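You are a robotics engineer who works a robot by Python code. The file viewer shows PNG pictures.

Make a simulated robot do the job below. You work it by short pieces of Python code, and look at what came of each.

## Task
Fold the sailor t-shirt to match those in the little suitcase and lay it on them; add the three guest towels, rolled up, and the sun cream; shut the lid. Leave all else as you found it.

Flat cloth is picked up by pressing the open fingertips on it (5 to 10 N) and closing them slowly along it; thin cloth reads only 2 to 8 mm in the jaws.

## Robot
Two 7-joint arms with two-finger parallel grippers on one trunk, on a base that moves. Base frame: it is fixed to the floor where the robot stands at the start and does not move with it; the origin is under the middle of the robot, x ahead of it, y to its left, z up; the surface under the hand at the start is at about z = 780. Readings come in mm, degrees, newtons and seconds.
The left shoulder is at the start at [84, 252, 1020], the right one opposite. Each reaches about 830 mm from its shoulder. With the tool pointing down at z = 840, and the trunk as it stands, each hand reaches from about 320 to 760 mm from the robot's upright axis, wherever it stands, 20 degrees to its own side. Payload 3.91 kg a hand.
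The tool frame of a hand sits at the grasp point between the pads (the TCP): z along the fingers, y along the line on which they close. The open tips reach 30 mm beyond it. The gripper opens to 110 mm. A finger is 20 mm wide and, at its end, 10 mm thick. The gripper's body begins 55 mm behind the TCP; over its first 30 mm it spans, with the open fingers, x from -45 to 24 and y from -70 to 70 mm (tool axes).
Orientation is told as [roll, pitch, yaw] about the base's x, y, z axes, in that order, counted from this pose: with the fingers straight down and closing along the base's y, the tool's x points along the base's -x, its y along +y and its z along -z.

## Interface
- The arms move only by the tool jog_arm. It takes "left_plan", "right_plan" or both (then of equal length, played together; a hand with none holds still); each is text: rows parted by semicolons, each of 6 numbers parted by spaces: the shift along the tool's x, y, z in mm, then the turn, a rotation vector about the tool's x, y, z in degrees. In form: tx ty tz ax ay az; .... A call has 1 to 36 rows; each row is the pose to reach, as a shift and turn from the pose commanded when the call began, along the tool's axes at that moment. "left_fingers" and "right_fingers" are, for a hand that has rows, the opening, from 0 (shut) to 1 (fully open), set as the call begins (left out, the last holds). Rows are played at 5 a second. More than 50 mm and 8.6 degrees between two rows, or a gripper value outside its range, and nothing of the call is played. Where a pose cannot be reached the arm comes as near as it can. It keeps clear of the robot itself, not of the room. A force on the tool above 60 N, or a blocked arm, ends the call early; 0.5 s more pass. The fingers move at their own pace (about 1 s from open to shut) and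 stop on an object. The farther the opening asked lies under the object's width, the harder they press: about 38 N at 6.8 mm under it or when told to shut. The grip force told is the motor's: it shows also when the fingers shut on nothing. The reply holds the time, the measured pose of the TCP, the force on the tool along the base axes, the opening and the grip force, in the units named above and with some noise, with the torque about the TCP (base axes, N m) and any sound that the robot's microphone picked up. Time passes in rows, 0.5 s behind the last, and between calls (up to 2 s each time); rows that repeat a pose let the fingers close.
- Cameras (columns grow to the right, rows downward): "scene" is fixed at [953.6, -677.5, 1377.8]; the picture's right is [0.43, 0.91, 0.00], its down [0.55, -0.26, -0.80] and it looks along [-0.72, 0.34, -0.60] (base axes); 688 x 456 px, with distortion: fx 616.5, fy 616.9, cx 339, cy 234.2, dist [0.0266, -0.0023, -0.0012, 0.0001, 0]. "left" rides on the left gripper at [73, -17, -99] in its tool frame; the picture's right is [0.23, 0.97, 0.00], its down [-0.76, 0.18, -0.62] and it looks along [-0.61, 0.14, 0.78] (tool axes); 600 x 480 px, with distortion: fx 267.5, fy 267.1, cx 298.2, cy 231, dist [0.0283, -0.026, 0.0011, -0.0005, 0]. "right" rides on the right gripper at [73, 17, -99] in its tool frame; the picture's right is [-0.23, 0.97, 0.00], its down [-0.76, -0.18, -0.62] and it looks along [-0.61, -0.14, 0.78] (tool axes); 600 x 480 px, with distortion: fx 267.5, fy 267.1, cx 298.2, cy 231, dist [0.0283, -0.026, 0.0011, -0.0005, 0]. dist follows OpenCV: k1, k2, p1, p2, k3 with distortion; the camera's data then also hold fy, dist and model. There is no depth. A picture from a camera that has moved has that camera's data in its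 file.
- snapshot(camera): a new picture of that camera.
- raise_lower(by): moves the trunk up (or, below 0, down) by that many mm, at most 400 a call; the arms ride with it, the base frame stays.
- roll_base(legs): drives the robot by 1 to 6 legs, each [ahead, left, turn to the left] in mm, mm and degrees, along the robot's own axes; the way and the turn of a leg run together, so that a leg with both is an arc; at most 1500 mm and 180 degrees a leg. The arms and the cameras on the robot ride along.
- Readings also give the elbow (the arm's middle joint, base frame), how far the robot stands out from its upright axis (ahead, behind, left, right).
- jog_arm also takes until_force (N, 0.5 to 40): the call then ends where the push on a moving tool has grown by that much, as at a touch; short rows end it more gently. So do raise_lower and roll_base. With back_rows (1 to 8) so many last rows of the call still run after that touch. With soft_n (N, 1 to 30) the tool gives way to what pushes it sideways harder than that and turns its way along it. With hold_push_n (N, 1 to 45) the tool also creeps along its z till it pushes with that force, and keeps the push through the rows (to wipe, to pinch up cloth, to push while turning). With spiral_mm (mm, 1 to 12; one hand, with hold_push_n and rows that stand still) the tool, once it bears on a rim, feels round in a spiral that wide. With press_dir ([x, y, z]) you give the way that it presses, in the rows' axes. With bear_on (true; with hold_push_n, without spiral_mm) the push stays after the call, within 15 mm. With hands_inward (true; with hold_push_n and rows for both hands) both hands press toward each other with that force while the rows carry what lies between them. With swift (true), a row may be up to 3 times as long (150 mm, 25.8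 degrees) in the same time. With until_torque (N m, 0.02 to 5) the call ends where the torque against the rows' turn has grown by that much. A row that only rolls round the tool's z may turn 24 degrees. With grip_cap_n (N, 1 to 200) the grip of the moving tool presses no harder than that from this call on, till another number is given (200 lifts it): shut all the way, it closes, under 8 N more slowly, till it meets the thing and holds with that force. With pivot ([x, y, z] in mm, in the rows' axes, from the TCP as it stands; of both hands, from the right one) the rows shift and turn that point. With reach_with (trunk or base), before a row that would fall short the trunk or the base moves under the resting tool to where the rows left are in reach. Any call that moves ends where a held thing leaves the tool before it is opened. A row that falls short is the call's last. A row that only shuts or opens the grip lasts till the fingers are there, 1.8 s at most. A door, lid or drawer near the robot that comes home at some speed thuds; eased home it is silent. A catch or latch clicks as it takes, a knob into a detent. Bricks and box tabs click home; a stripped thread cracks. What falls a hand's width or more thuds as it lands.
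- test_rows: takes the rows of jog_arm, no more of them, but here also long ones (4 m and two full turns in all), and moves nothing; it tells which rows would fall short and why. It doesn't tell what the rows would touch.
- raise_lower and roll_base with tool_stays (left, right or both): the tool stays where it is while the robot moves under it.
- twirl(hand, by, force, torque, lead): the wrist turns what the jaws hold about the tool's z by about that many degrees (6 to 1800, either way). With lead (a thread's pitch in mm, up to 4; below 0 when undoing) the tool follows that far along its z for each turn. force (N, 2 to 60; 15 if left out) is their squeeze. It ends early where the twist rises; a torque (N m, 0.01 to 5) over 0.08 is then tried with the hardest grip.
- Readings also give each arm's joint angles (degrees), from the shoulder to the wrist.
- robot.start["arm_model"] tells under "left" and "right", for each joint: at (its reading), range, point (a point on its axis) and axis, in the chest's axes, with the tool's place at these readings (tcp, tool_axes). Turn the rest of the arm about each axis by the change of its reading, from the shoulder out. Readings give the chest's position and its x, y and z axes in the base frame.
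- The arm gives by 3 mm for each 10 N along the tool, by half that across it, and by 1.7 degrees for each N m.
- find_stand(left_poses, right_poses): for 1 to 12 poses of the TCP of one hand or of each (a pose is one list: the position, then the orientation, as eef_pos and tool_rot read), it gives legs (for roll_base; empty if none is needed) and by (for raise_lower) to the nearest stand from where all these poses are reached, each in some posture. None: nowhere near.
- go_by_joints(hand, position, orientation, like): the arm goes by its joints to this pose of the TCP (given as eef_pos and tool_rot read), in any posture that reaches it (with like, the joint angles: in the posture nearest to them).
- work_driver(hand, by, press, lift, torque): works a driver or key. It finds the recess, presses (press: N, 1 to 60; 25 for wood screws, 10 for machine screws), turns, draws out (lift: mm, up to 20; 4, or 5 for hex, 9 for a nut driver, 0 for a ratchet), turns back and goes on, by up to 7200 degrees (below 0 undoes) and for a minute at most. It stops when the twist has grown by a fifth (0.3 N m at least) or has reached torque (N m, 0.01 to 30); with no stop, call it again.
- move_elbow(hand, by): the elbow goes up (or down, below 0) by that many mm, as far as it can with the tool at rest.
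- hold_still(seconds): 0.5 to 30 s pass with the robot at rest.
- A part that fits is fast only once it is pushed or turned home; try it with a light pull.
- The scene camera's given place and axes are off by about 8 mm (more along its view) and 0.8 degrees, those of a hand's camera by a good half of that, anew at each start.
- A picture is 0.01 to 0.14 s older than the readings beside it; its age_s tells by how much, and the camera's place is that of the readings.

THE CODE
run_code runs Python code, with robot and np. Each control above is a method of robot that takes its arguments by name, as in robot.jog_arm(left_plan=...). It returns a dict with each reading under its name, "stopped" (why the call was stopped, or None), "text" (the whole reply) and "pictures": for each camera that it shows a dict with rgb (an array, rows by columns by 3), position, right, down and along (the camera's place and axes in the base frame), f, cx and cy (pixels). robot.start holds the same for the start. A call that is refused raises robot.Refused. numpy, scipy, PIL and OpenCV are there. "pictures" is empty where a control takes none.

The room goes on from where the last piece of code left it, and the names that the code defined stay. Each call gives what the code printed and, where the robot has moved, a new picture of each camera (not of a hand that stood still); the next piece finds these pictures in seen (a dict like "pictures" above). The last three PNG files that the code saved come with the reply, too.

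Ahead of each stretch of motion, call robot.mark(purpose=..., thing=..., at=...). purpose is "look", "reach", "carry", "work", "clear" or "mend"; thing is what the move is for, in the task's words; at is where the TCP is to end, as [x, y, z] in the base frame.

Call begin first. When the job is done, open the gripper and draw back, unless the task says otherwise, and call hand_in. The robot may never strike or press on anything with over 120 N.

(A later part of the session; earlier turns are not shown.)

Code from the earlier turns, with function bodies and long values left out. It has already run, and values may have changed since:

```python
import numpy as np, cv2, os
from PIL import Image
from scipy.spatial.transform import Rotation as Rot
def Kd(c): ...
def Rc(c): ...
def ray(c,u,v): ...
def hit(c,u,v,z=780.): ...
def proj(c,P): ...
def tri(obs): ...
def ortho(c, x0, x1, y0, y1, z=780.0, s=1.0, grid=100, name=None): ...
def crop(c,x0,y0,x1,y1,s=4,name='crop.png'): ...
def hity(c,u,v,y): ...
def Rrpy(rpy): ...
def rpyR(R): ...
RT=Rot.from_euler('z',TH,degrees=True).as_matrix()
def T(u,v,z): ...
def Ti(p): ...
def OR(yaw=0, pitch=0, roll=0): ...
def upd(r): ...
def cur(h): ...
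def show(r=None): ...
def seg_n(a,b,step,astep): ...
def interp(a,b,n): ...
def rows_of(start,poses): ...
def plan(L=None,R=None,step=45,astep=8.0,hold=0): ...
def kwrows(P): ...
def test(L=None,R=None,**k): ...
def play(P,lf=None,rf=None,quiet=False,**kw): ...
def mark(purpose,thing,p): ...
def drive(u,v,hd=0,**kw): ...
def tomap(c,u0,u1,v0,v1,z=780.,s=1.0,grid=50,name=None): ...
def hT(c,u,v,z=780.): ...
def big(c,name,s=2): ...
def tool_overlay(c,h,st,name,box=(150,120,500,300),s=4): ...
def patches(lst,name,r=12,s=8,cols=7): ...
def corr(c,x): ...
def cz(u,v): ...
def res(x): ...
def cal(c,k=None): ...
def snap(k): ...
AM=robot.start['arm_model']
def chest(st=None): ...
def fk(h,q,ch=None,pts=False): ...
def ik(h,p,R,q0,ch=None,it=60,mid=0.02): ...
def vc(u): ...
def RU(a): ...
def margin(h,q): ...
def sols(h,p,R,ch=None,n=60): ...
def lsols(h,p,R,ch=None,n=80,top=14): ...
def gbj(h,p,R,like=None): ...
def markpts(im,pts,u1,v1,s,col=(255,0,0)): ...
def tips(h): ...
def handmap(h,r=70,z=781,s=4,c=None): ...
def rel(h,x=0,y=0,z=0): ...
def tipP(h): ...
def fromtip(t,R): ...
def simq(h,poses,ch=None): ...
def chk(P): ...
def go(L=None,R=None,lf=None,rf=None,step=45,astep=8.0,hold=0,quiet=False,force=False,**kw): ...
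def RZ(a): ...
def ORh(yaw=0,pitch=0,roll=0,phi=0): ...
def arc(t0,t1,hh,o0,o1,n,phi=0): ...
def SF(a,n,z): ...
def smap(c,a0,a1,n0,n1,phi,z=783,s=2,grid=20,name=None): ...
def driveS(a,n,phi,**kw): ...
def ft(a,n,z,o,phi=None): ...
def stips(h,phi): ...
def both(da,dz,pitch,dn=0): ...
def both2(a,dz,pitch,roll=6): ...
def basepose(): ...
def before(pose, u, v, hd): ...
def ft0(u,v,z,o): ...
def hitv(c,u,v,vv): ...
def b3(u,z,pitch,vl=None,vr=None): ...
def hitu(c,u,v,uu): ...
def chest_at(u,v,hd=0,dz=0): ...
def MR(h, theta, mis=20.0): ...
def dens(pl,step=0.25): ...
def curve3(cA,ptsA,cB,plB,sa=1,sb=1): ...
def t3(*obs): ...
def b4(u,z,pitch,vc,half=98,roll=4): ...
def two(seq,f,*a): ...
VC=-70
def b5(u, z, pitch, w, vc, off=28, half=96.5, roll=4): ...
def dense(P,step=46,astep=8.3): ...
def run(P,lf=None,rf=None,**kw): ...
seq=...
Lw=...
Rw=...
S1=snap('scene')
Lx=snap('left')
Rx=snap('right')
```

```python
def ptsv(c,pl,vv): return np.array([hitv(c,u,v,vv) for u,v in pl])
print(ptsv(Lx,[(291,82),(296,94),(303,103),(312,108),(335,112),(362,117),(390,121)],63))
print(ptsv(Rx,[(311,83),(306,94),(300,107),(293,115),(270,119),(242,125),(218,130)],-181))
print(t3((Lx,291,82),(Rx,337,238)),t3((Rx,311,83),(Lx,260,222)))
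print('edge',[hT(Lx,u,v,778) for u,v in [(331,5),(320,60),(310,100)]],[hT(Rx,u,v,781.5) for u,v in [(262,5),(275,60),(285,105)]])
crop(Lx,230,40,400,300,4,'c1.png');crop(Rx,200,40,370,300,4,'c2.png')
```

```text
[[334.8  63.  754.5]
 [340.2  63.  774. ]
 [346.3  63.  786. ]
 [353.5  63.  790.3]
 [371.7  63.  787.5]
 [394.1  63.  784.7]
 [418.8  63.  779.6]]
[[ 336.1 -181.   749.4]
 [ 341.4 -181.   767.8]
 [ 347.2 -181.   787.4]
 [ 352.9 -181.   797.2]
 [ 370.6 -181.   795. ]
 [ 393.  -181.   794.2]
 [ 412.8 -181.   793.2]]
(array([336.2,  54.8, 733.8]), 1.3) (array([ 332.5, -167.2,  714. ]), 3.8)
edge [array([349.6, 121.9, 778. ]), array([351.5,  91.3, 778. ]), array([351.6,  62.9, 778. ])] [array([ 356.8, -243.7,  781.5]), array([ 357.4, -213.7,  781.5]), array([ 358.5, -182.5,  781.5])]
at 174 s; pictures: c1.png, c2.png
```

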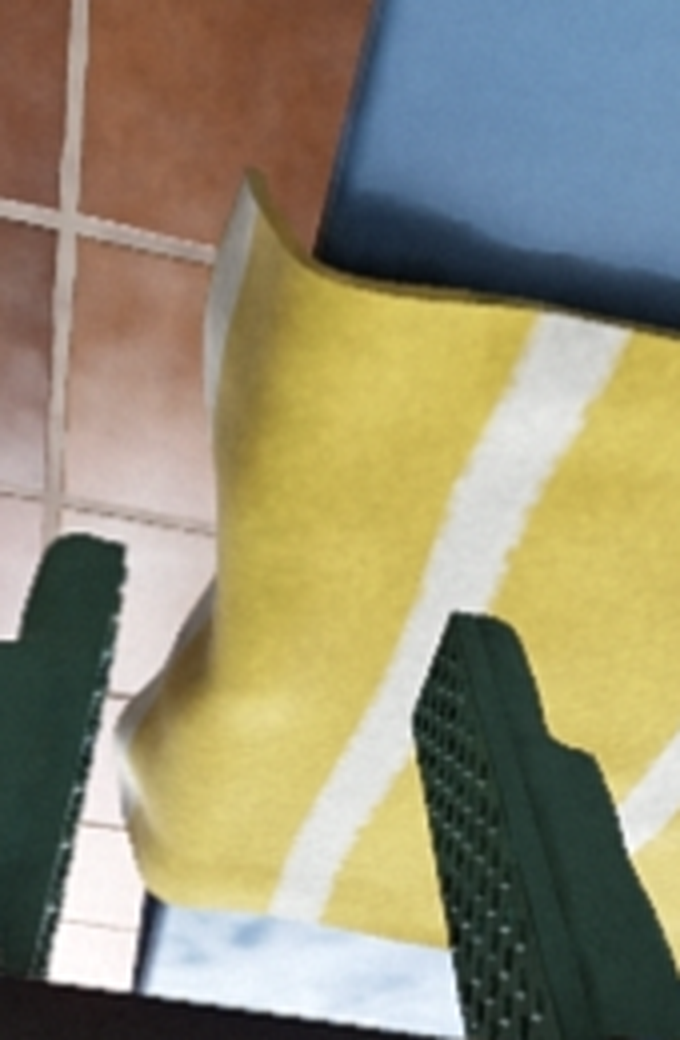

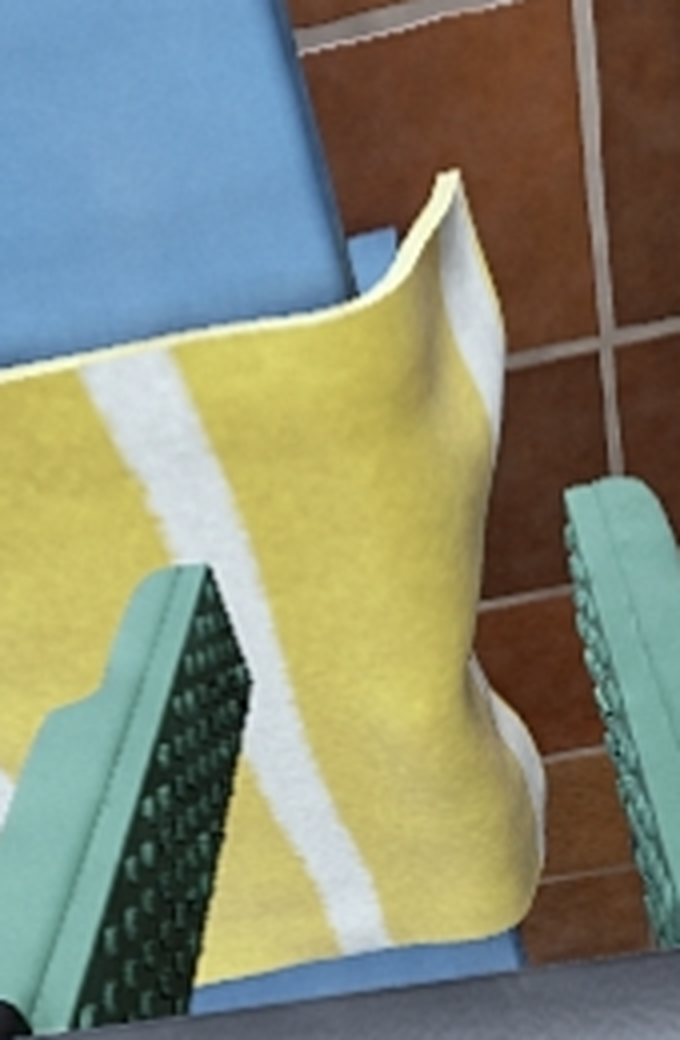

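```python
def MO(h,tau,theta,psi=0):
    # fingers point inward along v, raised tau above level; spun by theta (0: camera toward robot, 180: camera away); psi: fingers yawed forward
    s=-1 if h=='left' else 1
    R=MR(h,theta,0); Rt=RT.T@R
    return RT@Rot.from_euler('z',-s*psi,degrees=True).as_matrix()@Rot.from_euler('x',-s*tau,degrees=True).as_matrix()@Rt
def mp(u,z,half,tau,theta,vc,psi=0,dzr=3.5,dur=0):
    return fromtip((u,vc+half,z),MO('left',tau,theta,psi)),fromtip((u+dur,vc-half,z+dzr),MO('right',tau,theta,psi))
print((RT.T@MO('left',86,180)).round(2)); print((RT.T@MO('right',35,-180)).round(2))
ch=chest_at(60,-58)
def j7range(h,pose,q0,ch):
    # sweep the swivel; list (elbow z, j5, j6, j7) in the j6<0 branch, ignoring the j7 limit
    out=[]; rg=AM[h]['range'][6]; AM[h]['range'][6]=[-720,720]
    for j3 in (-20,-50,-80,-110,-135):
        q=np.array(q0,float); q[2]=j3; r3=AM[h]['range'][2]; AM[h]['range'][2]=[j3-4.01,j3+4.01]
        q,e=ik(h,*pose,q,ch); AM[h]['range'][2]=r3
        if e<1: out.append((Ti(fk(h,q,ch,True)[2][3]).round().astype(int).tolist(),q.round().astype(int).tolist()))
    AM[h]['range'][6]=rg; return out
for nm,a,q7 in [('pinch',(689,781,98,86,180),-130),('t45',(680,850,73,45,180),-160),('t10',(660,920,73,10,180),-190),('wound',(640,1010,73,10,-180),160),('down',(440,797,73,35,-180),120)]:
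    print(nm)
    for o in j7range('left',mp(*a,-58)[0],[120,30,-80,80,100,-80,q7],ch): print('   ',o)
```

```text
[[ 1.    0.    0.  ]
 [ 0.   -1.   -0.07]
 [-0.    0.07 -1.  ]]
[[ 1.    0.   -0.  ]
 [ 0.   -0.57  0.82]
 [ 0.   -0.82 -0.57]]
pinch
    ([457, 237, 907], [101, 12, -50, 70, 57, -108, -136])
    ([469, 271, 983], [117, 19, -80, 70, 83, -91, -130])
    ([471, 265, 1062], [133, 17, -110, 70, 107, -74, -131])
    ([464, 227, 1123], [146, 10, -135, 70, 132, -60, -140])
t45
    ([426, 251, 849], [88, 12, -20, 78, 71, -102, -141])
    ([432, 328, 912], [100, 28, -50, 78, 96, -81, -139])
    ([435, 358, 988], [117, 35, -80, 78, 118, -64, -144])
    ([437, 352, 1064], [135, 33, -110, 78, 143, -52, -156])
t10
    ([392, 304, 824], [80, 21, -20, 83, 106, -80, -146])
    ([395, 376, 893], [93, 37, -50, 83, 132, -61, -157])
    ([402, 401, 966], [111, 44, -80, 83, 158, -52, -173])
wound
    ([411, 316, 859], [88, 24, -20, 90, 108, -79, 227])
    ([401, 391, 935], [102, 40, -50, 90, 133, -60, 215])
    ([395, 416, 1011], [121, 47, -80, 90, 158, -50, 198])
down
    ([247, 370, 757], [50, 34, -20, 133, 82, -82, 236])
    ([284, 456, 870], [71, 56, -50, 133, 91, -53, 238])
    ([309, 474, 944], [97, 62, -80, 133, 98, -38, 236])
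    ([331, 471, 1009], [123, 61, -110, 133, 107, -25, 231])
    ([354, 450, 1075], [145, 54, -135, 133, 134, -12, 208])
at 174 s; pictures: none, as the robot has not moved
```

```python
VC=-57.5
mark('reach','far corners of the yellow guest towel',mp(688,781,99,86,180,VC)[0][0])
r=drive(62,-58,0)
a=mp(687,815,101,86,180,VC,dur=-3)
r=go(L=[a[0]],R=[a[1]],lf=0.5,rf=0.5)
Image.fromarray(np.hstack([handmap('left',z=782),handmap('right',z=785)])).save('m1.png')
```

```text
l uvz [403.6  73.4 909.6] zaxis [-0.   -0.21 -0.98] yaxis [ 1.  0. -0.] F [0.  0.  0.4] open 44.2 gf 0.0 q [126, 47, -75, 140, 103, -87, 4] elb [ 397.  416. 1038.]
r uvz [ 405.  -179.6  911.6] zaxis [-0.    0.2  -0.98] yaxis [-1.    0.    0.01] F [ 0.1 -0.1 -0.1] open 44.5 gf 0.1 q [132, 45, -80, 138, 104, -84, 5] elb [ 403. -524. 1060.]
t 174.9 base uv [ 64. -55.] hd -0.2 chest [ 132.  -59. 1034.] travel [-282.0, 232.0] out [420.0, 320.0, 540.0, 530.0]
  | left joints allow a turn about the tool's z of: [40.0, -300.0]
  | right joints allow a turn about the tool's z of: [300.0, -40.0]
l uvz [687.8  45.  845.9] zaxis [-0.   -0.07 -1.  ] yaxis [-0.   -1.    0.07] F [ 0.  -0.1  0. ] open 55.1 gf 0.1 q [122, 20, -83, 71, 88, -92, -129] elb [ 472.  276. 1011.]
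r uvz [ 683.9 -160.6  848.8] zaxis [ 0.    0.07 -1.  ] yaxis [ 0.   -1.   -0.07] F [-0.2 -0.3  0. ] open 55.4 gf 0.1 q [124, 20, -86, 72, 91, -90, -128] elb [ 471. -397. 1022.]
t 178.3 base uv [ 64. -55.] hd -0.2 chest [ 132.  -59. 1034.] travel [-282.0, 232.0] out [720.0, 320.0, 410.0, 400.0]
at 178 s; pictures: scene, right, left, m1.png
```

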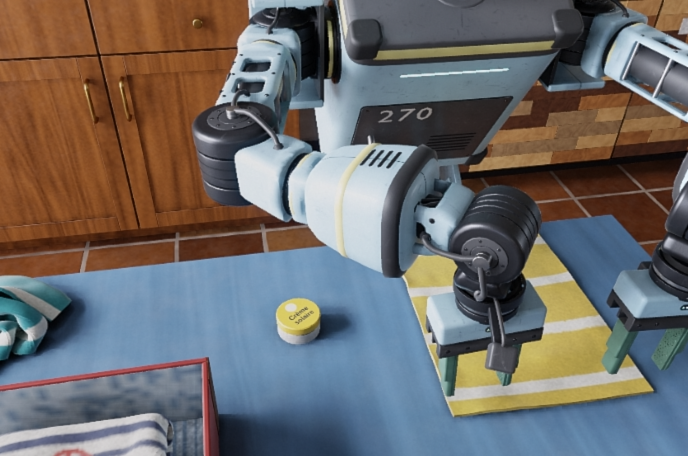

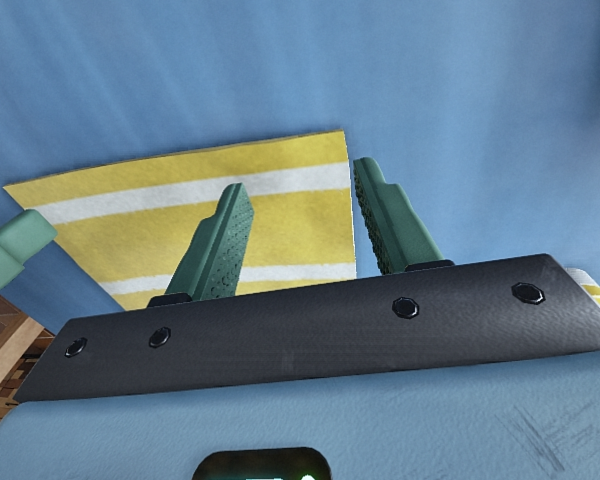

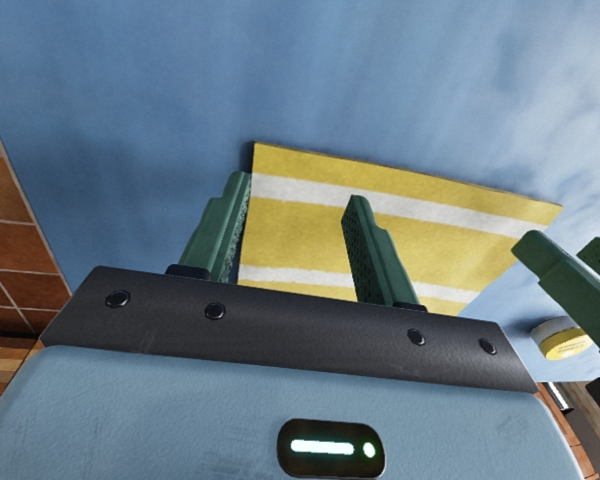

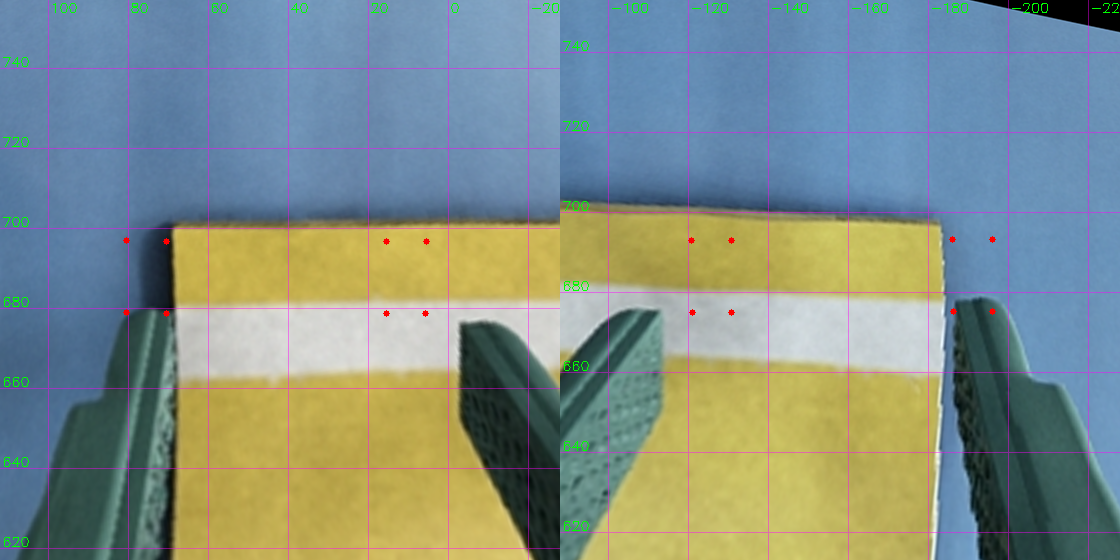

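```python
def seqP(seq,vc,**k):
    L_,R_=zip(*[mp(*s,vc,**k) for s in seq]); return {'left':list(L_),'right':list(R_)}
def testseq(seq,vc,**k):
    t=robot.test_rows(**kwrows(seqP(seq,vc,**k)))['text']; print(t[:1000]); 
ph1=[(688,790,76,86,180),(680,830,74,60,178),(665,875,73,35,170),(650,900,73,12,155)]
for thE,tE,uE in ((-120,36,440),(-140,36,440),(-160,36,440),(-150,36,500)):
    ths=np.linspace(155,thE,9)[1:]
    ph2=[(650-2*i,900+14*(i+1),73,10,t) for i,t in enumerate(ths)]
    ph3=[(590,960,73,15,thE),(520,880,73,25,thE),(uE,800,73,tE,thE)]
    print(thE,uE); testseq(ph1+ph2+ph3,VC)
```

```text
-120 440
left hand would fall short: row 9, 10 (row 9: joint 7 at its end (1 is at the shoulder); short by 4.0 mm and 92.0 degrees; another posture of the arm reaches the last pose; with reach_with the robot looks for a place from which the rows are in reach)
right hand would fall short: row 9, 10, 11, 12, 13, 14, 15 (row 9: joint 7 at its end (1 is at the shoulder); short by 4.0 mm and 91.0 degrees; another posture of the arm reaches the last pose; with reach_with the robot looks for a place from which the rows are in reach)
-140 440
left hand would fall short: row 9, 10, 11, 12, 13, 14 (row 9: joint 7 at its end (1 is at the shoulder); short by 4.0 mm and 85.0 degrees; another posture of the arm reaches the last pose; with reach_with the robot looks for a place from which the rows are in reach)
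right hand would fall short: row 9, 10, 11, 12, 13, 14 (row 9: joint 7 at its end (1 is at the shoulder); short by 4.0 mm and 86.0 degrees; another posture of the arm reaches the last pose; with reach_with the robot looks for a place from which the rows are in reach)
-160 440
every row is in reach
-150 500
left hand would fall short: row 9, 10, 11, 12 (row 9: joint 7 at its end (1 is at the shoulder); short by 4.0 mm and 82.0 degrees; another posture of the arm reaches the last pose; with reach_with the robot looks for a place from which the rows are in reach)
right hand would fall short: row 9, 10, 11, 12 (row 9: joint 7 at its end (1 is at the shoulder); short by 4.0 mm and 82.0 degrees; another posture of the arm reaches the last pose; with reach_with the robot looks for a place from which the rows are in reach)
at 178 s; pictures: scene
```

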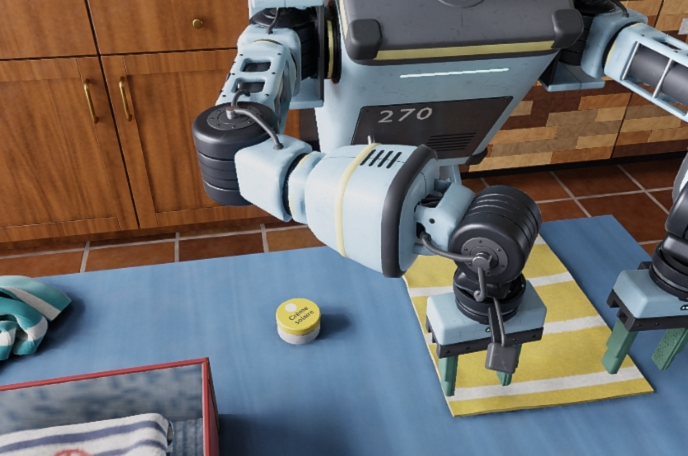

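```python
def rows_of(start,poses):
    p0,Ra=start; out=[]; last=np.zeros(3)
    for p,R in poses:
        d=Ra.T@(p-p0); rv=Rot.from_matrix(Ra.T@R).as_rotvec(degrees=True); n=np.linalg.norm(rv)
        if n>1e-6:
            rv=min([rv/n*(n+360*k) for k in (-2,-1,0,1)],key=lambda x:np.linalg.norm(x-last))
        last=rv
        out.append(' '.join(f'{x:.2f}' for x in list(d)+list(rv)))
    return '; '.join(out)
for thE,tE,uE in ((-120,36,440),(-140,36,440),(-160,36,440),(-150,36,500)):
    ths=np.linspace(155,thE,17)[1:]
    ph2=[(650-i,900+7*(i+1),73,10,t) for i,t in enumerate(ths)]
    ph3=[(590,960,73,15,thE),(555,920,73,20,thE),(520,880,73,25,thE),(480,840,73,30,thE),(uE,800,73,tE,thE)]
    print(thE,uE); testseq(ph1+ph2+ph3,VC)
```

```text
-120 440
every row is in reach
-140 440
every row is in reach
-160 440
every row is in reach
-150 500
every row is in reach
at 178 s; pictures: scene
```

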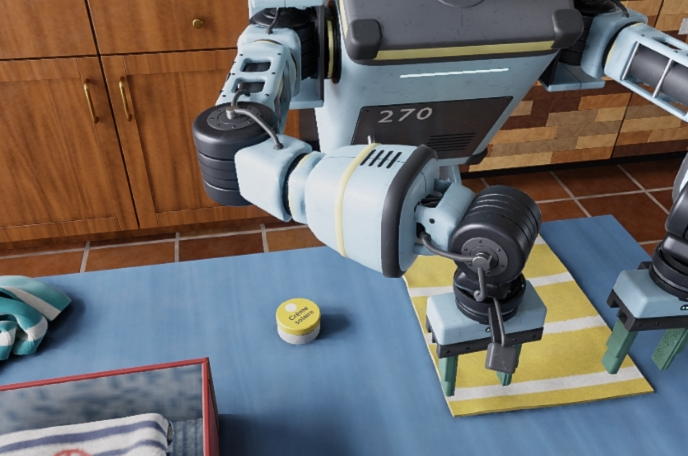

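```python
a=mp(688,788,103,86,180,VC,dur=-3)
r=go(L=[a[0]],R=[a[1]],step=15,quiet=True)
P={'left':[rel('left',0,0,3)]*4,'right':[rel('right',0,0,3)]*4}
r=play(P,hold_push_n=7); print(tipP('left'),tipP('right'))
def inward(h,d): 
    p,R=cur(h); return (p+T(0,-d if h=='left' else d,0),R)
P={h:[inward(h,d) for d in (6,12,18,23,25,25,25)] for h in ('left','right')}
r=play(P,lf=0,rf=0,hold_push_n=7,grip_cap_n=35)
S1=snap('scene'); crop(S1,400,290,688,456,4.5,'c1.png')
```

```text
| left joints allow a turn about the tool's z of: [40.0, -300.0]
  | right joints allow a turn about the tool's z of: [300.0, -40.0]
  | left joints allow a turn about the tool's z of: [40.0, -300.0]
  | right joints allow a turn about the tool's z of: [300.0, -40.0]
l uvz [687.6  46.5 811.5] zaxis [ 0.01 -0.07 -1.  ] yaxis [-0.   -1.    0.07] F [0.4 0.2 7. ] open 55.1 gf 0.0 q [119, 20, -84, 71, 86, -89, -129] elb [470. 278. 992.]
r uvz [ 684.9 -162.2  813.8] zaxis [ 0.    0.06 -1.  ] yaxis [-0.   -1.   -0.06] F [ 0.  -0.1  9.1] open 55.4 gf 0.1 q [121, 20, -87, 72, 88, -88, -128] elb [ 471. -396. 1003.]
t 180.7 base uv [ 64. -55.] hd -0.2 chest [ 131.  -59. 1034.] travel [-282.0, 232.0] out [720.0, 320.0, 410.0, 400.0]
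[687.80041312  44.4369703  781.56988192] [ 684.90639196 -160.21995489  783.86257705]
  | left joints allow a turn about the tool's z of: [40.0, -300.0]
  | right joints allow a turn about the tool's z of: [300.0, -40.0]
l uvz [687.8  22.1 810. ] zaxis [ 0.01 -0.08 -1.  ] yaxis [ 0.   -1.    0.08] F [-0.6  1.9  6.3] open 6.8 gf 14.1 q [118, 17, -83, 69, 85, -89, -128] elb [474. 259. 990.]
r uvz [ 684.7 -137.7  813.8] zaxis [ 0.    0.07 -1.  ] yaxis [-0.01 -1.   -0.07] F [-0.2 -2.1  7. ] open 9.5 gf 37.1 q [120, 16, -86, 69, 88, -88, -127] elb [ 475. -377. 1001.]
t 182.5 base uv [ 64. -55.] hd -0.2 chest [ 131.  -59. 1034.] travel [-282.0, 232.0] out [720.0, 320.0, 390.0, 380.0]
at 183 s; pictures: scene, right, left, c1.png
```

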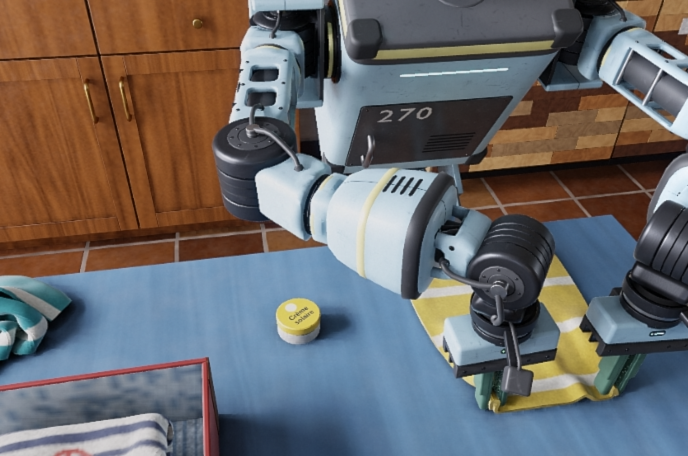

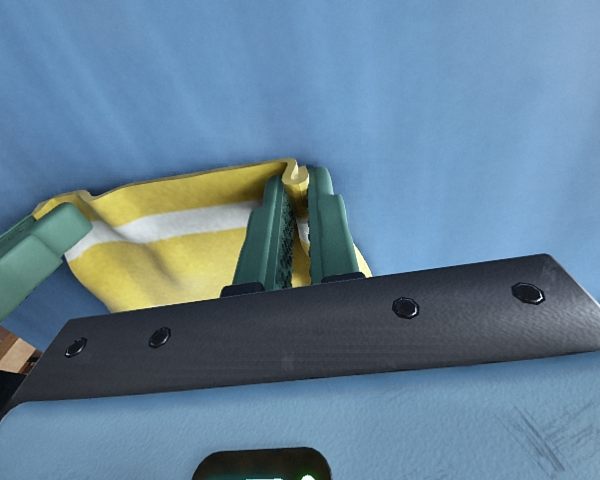

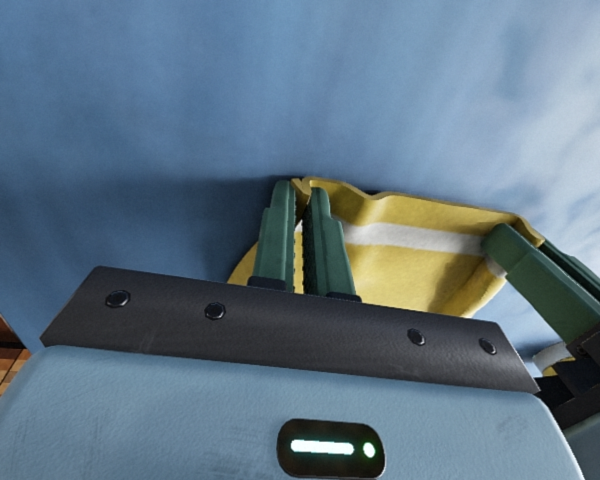

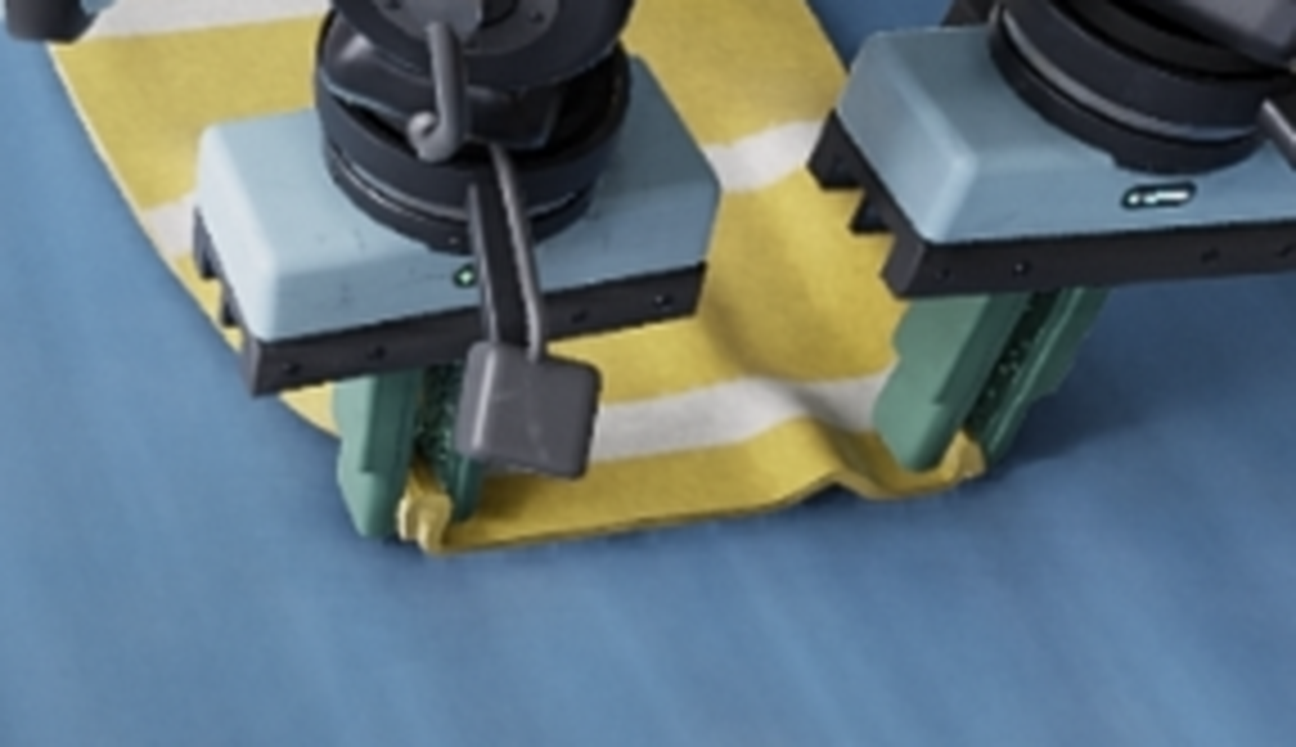

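```python
HS=79
mark('work','roll up the yellow guest towel',mp(440,800,HS,36,-155,VC)[0][0])
ph1=[(687,790,HS,86,180),(683,812,HS,76,180),(676,840,HS,56,178),(665,872,HS,33,174),(652,900,HS,10,168)]
r=run(seqP(ph1,VC))
S1=snap('scene'); crop(S1,360,220,688,456,4,'c1.png')
```

```text
| left joints allow a turn about the tool's z of: [30.0, -340.0]
  | right joints allow a turn about the tool's z of: [330.0, -30.0]
l uvz [652.9  50.1 902.4] zaxis [-0.   -0.98 -0.18] yaxis [ 0.21 -0.18  0.96] F [1.3 0.7 0.7] open 4.1 gf 38.2 q [88, 37, -47, 85, 129, -62, -146] elb [385. 377. 875.]
r uvz [ 652.  -165.1  905.3] zaxis [ 0.    0.99 -0.17] yaxis [-0.21 -0.17 -0.96] F [-0.1  0.1  0.4] open 10.2 gf 38.0 q [90, 38, -50, 85, 132, -60, -147] elb [ 386. -498.  883.]
t 185.4 base uv [ 64. -55.] hd -0.2 chest [ 132.  -59. 1034.] travel [-282.0, 232.0] out [680.0, 320.0, 520.0, 520.0]
at 186 s; pictures: scene, right, left, c1.png
```

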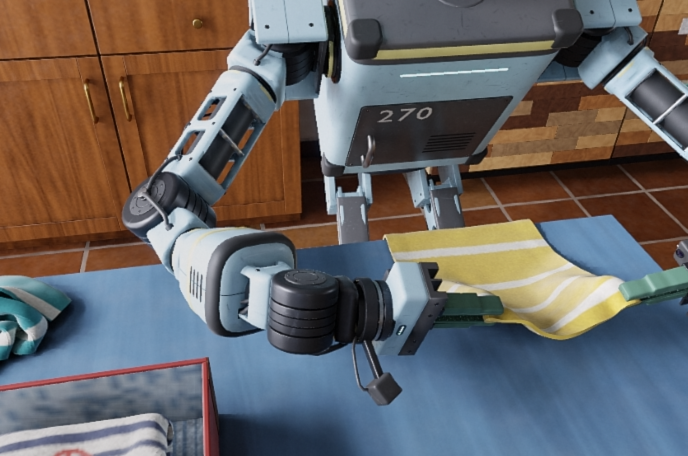

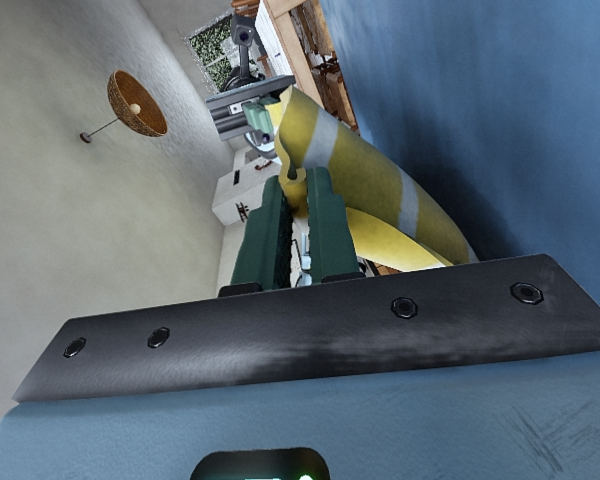

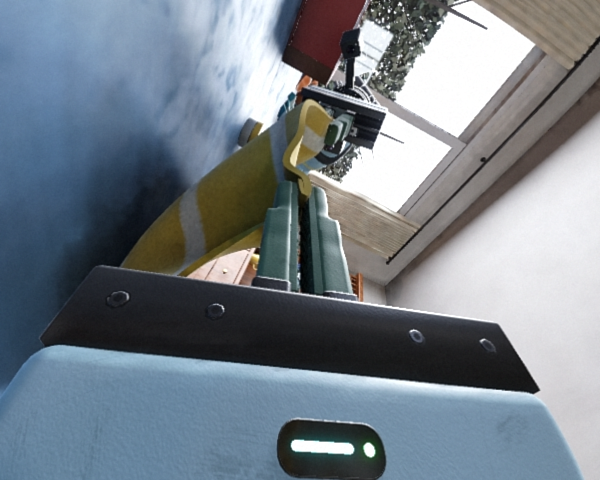

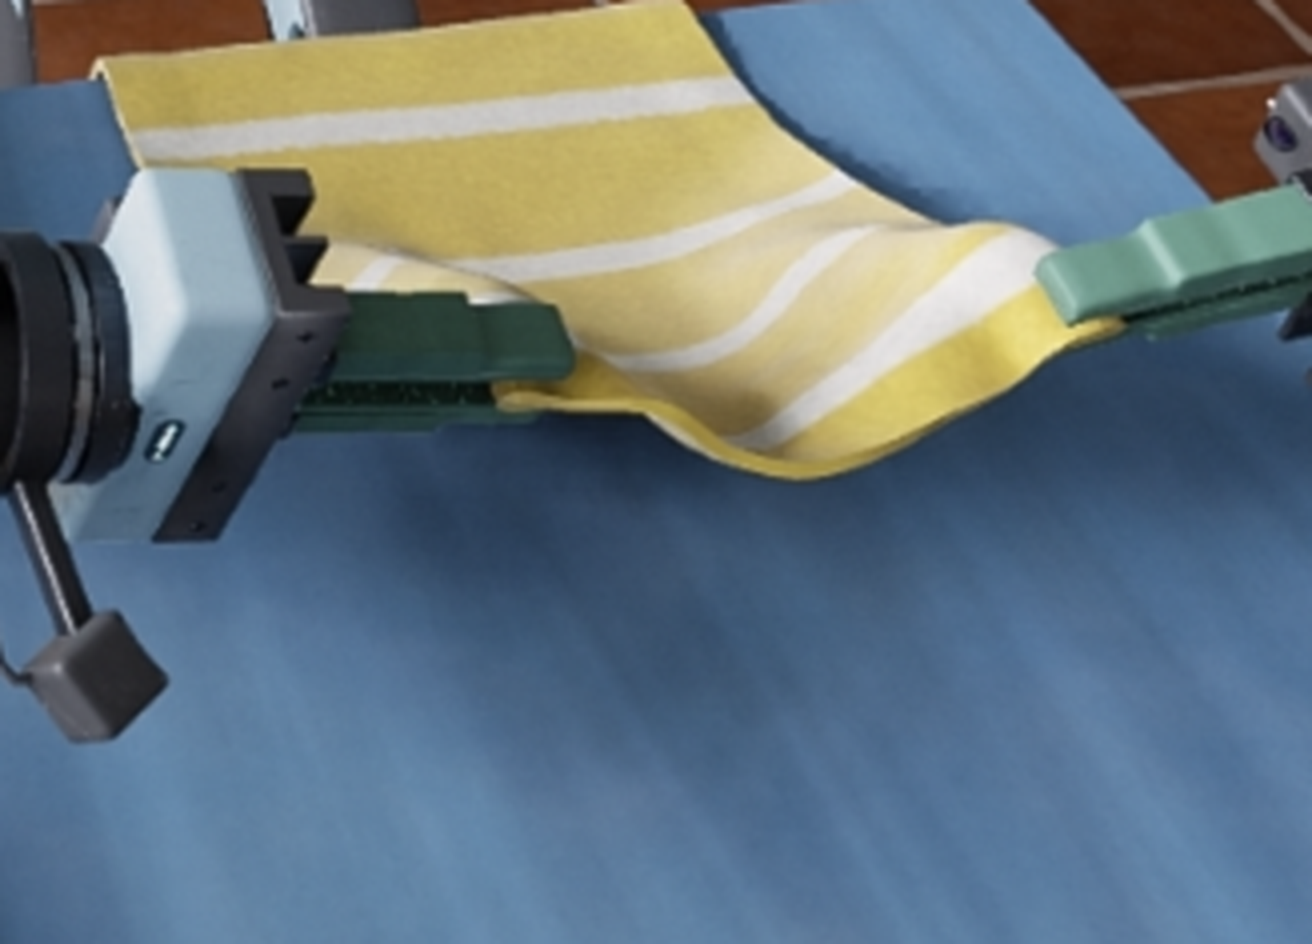

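```python
show(); print(tipP('left'),tipP('right'))
S1=snap('scene')
E=np.array([hitu(S1,360+a/4,220+b/4,664) for a,b in [(500,397),(575,404),(645,412),(700,448),(760,472),(820,476),(880,455),(950,415),(1020,375),(1075,340),(1120,325)]])
print(E); print('len',np.linalg.norm(np.diff(E,axis=0),axis=1).sum(),'chord',np.linalg.norm(E[0]-E[-1]))
```

```text
l uvz [652.9  50.1 902.4] zaxis [-0.   -0.98 -0.18] yaxis [ 0.21 -0.18  0.96] F [1.3 0.7 0.7] open 4.1 gf 38.2 q [88, 37, -47, 85, 129, -62, -146] elb [385. 377. 875.]
r uvz [ 652.  -165.1  905.3] zaxis [ 0.    0.99 -0.17] yaxis [-0.21 -0.17 -0.96] F [-0.1  0.1  0.4] open 10.2 gf 38.0 q [90, 38, -50, 85, 132, -60, -147] elb [ 386. -498.  883.]
t 185.4 base uv [ 64. -55.] hd -0.2 chest [ 132.  -59. 1034.] travel [-282.0, 232.0] out [680.0, 320.0, 520.0, 520.0]
[652.83346166  20.58132636 897.00005852] [ 652.05443413 -135.51700259  900.15017692]
[[ 664.  -148.9  899. ]
 [ 664.  -126.1  892.5]
 [ 664.  -104.4  885.8]
 [ 664.   -84.3  867.9]
 [ 664.   -63.   854.2]
 [ 664.   -43.2  849.1]
 [ 664.   -26.1  855. ]
 [ 664.    -8.2  868.5]
 [ 664.     9.4  881.8]
 [ 664.    22.6  893.6]
 [ 664.    35.   897.5]]
len 212.3796927233666 chord 183.9061173533931
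at 186 s; pictures: none, as the robot has not moved
```

```python
HS=90
def play2(P,**kw):
    if not chk(P): raise RuntimeError('rows fall short')
    return play(P,**kw)
seq=[(652,902,83,10,168),(651,905,87,10,166),(650,908,HS,10,160)]+[(650-1.0*i,908+5*i,HS,10,160-13*i) for i in range(1,13)]
r=play2(seqP(seq,VC))
S1=snap('scene'); crop(S1,360,150,688,420,4,'c1.png')
```

```text
Traceback (most recent call last):
  File "code82", line 7, in <module>
    r=play2(seqP(seq,VC))
  File "code82", line 5, in play2
    return play(P,**kw)
  File "code5", line 37, in play
    r=upd(robot.jog_arm(**a,**kw)); PIC.update(r.get('pictures',{}))
          ~~~~~~~~~~~~~^^^^^^^^^^
Refused: row 4 steps farther than a row can; nothing moved
at 186 s; pictures: scene
```

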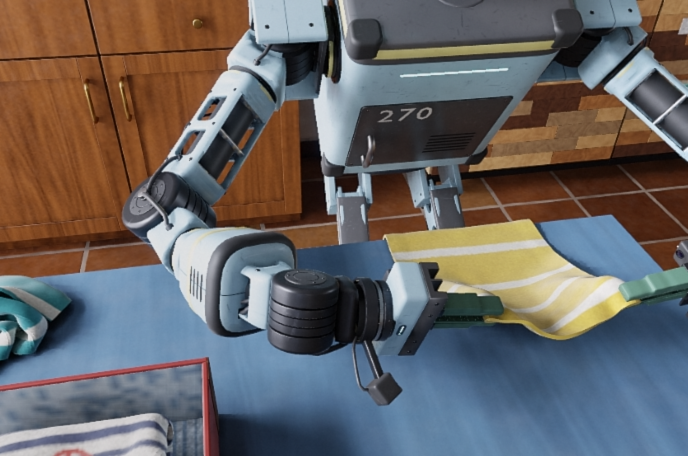

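```python
seq=[(652,902,83,10,168),(651,905,87,10,166),(650,908,HS,10,160)]+[(650-0.6*i,908+3*i,HS,10,160-8.3*i) for i in range(1,20)]
r=play2(seqP(seq,VC))
S1=snap('scene'); crop(S1,360,150,688,420,4,'c1.png')
```

```text
| left joints allow a turn about the tool's z of: [210.0, -160.0]
  | right joints allow a turn about the tool's z of: [160.0, -210.0]
l uvz [638.7  61.9 970.2] zaxis [ 0.   -0.98 -0.17] yaxis [ 0.04  0.17 -0.98] F [1.4 0.6 0.7] open 4.1 gf 38.4 q [103, 46, -61, 91, 144, -55, 20] elb [386. 415. 945.]
r uvz [ 638.5 -176.1  973.3] zaxis [-0.    0.98 -0.18] yaxis [-0.04  0.18  0.98] F [-0.2 -0.1  0.2] open 5.1 gf 38.3 q [104, 46, -62, 90, 143, -55, 21] elb [ 388. -531.  946.]
t 191.0 base uv [ 64. -55.] hd -0.2 chest [ 132.  -59. 1034.] travel [-282.0, 232.0] out [630.0, 320.0, 550.0, 550.0]
at 191 s; pictures: scene, right, left, c1.png
```

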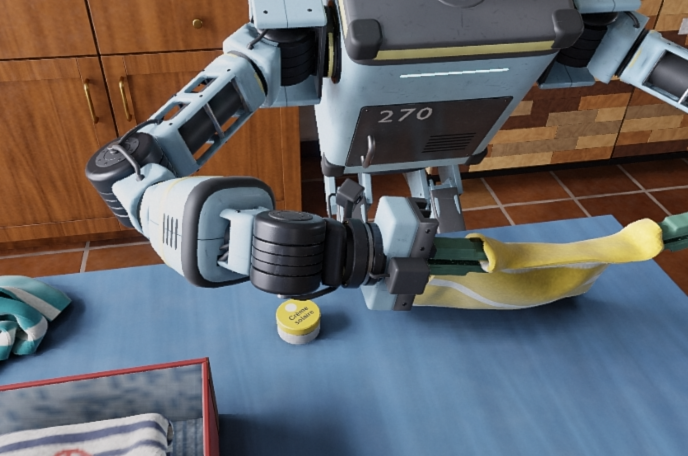

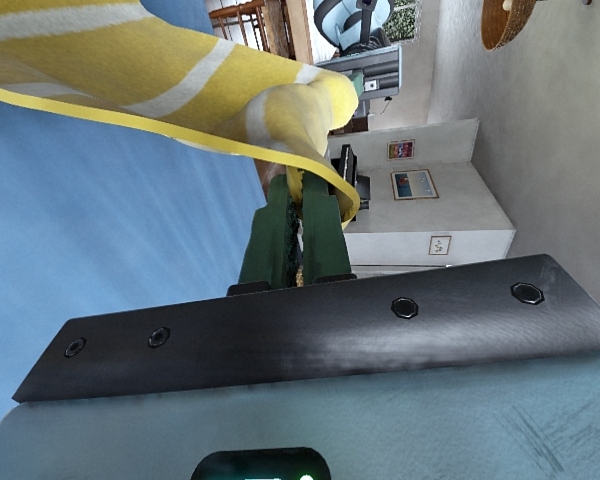

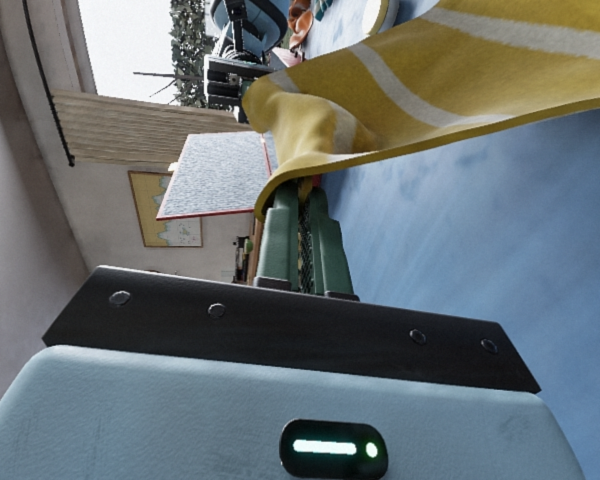

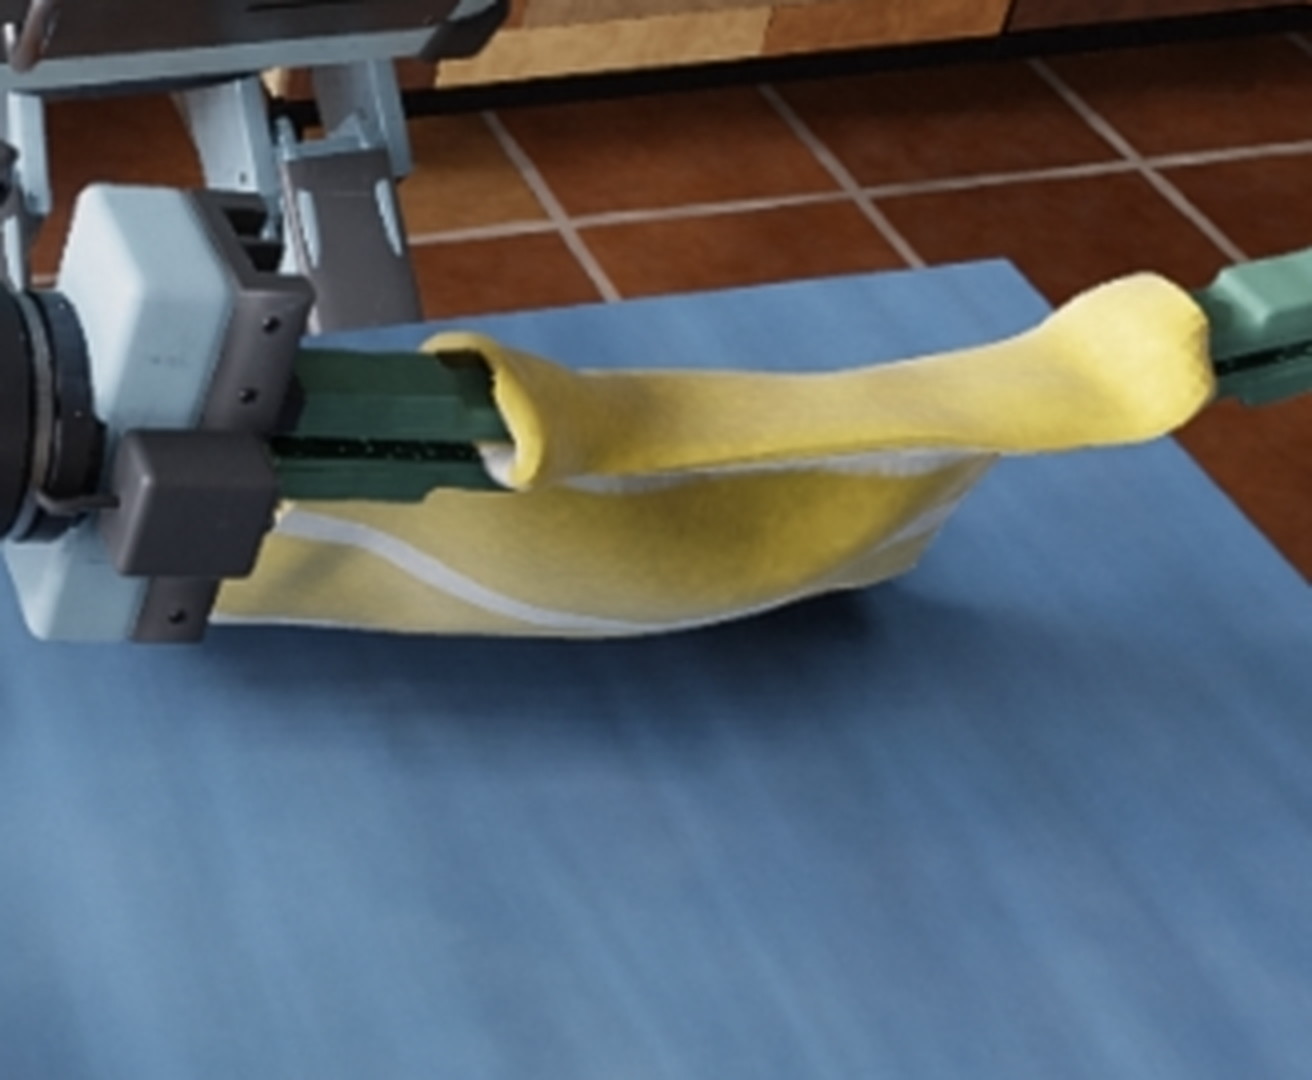

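```python
import inspect
show()
cs=snap('scene'); cl=snap('left'); cr=snap('right')
from PIL import Image
Image.fromarray(cs['rgb']).resize((1376,912),Image.LANCZOS).save('s.png')
Image.fromarray(np.hstack([cl['rgb'],cr['rgb']])).save('lr.png')
```

```text
l uvz [638.7  61.9 970.2] zaxis [ 0.   -0.98 -0.17] yaxis [ 0.04  0.17 -0.98] F [1.4 0.6 0.7] open 4.1 gf 38.4 q [103, 46, -61, 91, 144, -55, 20] elb [386. 415. 945.]
r uvz [ 638.5 -176.1  973.3] zaxis [-0.    0.98 -0.18] yaxis [-0.04  0.18  0.98] F [-0.2 -0.1  0.2] open 5.1 gf 38.3 q [104, 46, -62, 90, 143, -55, 21] elb [ 388. -531.  946.]
t 191.0 base uv [ 64. -55.] hd -0.2 chest [ 132.  -59. 1034.] travel [-282.0, 232.0] out [630.0, 320.0, 550.0, 550.0]
at 192 s; pictures: s.png, lr.png
```

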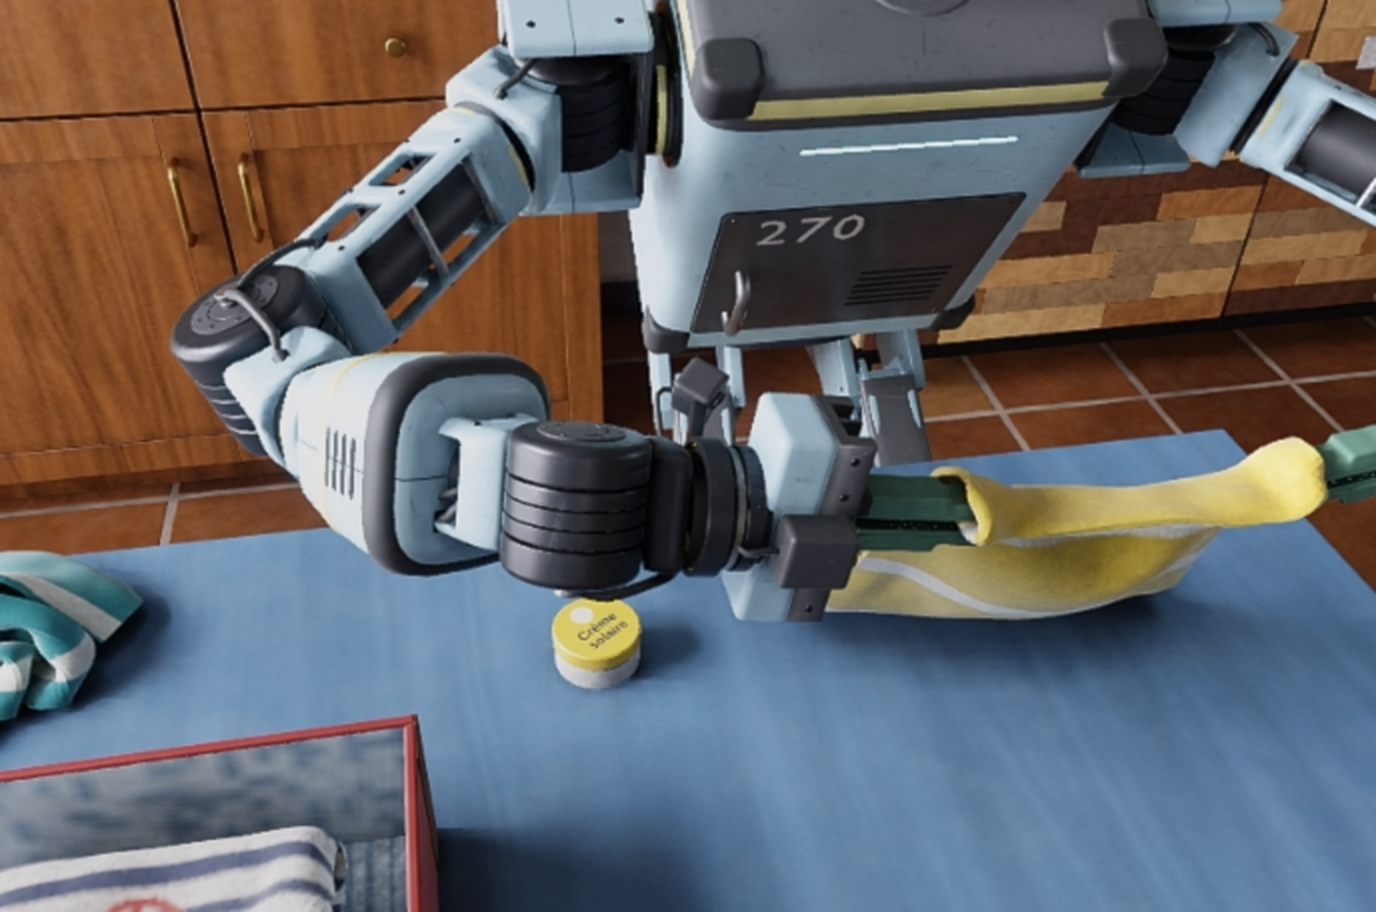

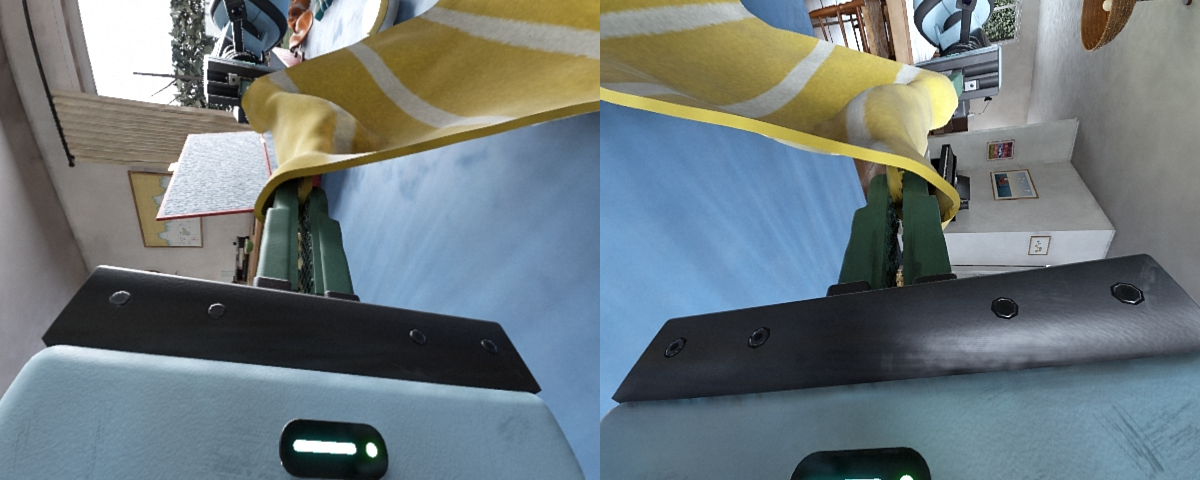

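```python
n=19
seq=[(638.6-10*(i/n),965+60*(i/n),HS,10,2-157*(i/n)) for i in range(1,n+1)]
P=seqP(seq,VC)
mark('work','yellow guest towel',(P['left'][-1][0]+P['right'][-1][0])/2)
r=play2(P)
cs=snap('scene'); cl=snap('left'); cr=snap('right')
Image.fromarray(cs['rgb']).resize((1376,912),Image.LANCZOS).save('s.png')
Image.fromarray(np.hstack([cl['rgb'],cr['rgb']])).save('lr.png')
```

```text
  | left joints allow a turn about the tool's z of: [360.0, 0.0]
  | right joints allow a turn about the tool's z of: [0.0, -360.0]
l uvz [ 628.9   62.4 1029.1] zaxis [-0.   -0.98 -0.17] yaxis [-0.42 -0.16  0.89] F [1.5 0.4 1.1] open 3.7 gf 38.2 q [124, 51, -82, 93, 161, -51, 173] elb [ 382.  431. 1024.]
r uvz [ 628.7 -177.8 1033.3] zaxis [-0.01  0.99 -0.17] yaxis [ 0.43 -0.15 -0.89] F [-0.3  0.2  0.1] open 5.1 gf 37.6 q [124, 50, -82, 92, 161, -51, 173] elb [ 384. -548. 1027.]
t 195.9 base uv [ 64. -55.] hd -0.2 chest [ 132.  -59. 1035.] travel [-282.0, 232.0] out [660.0, 320.0, 560.0, 560.0]
at 196 s; pictures: scene, right, left, s.png, lr.png
```

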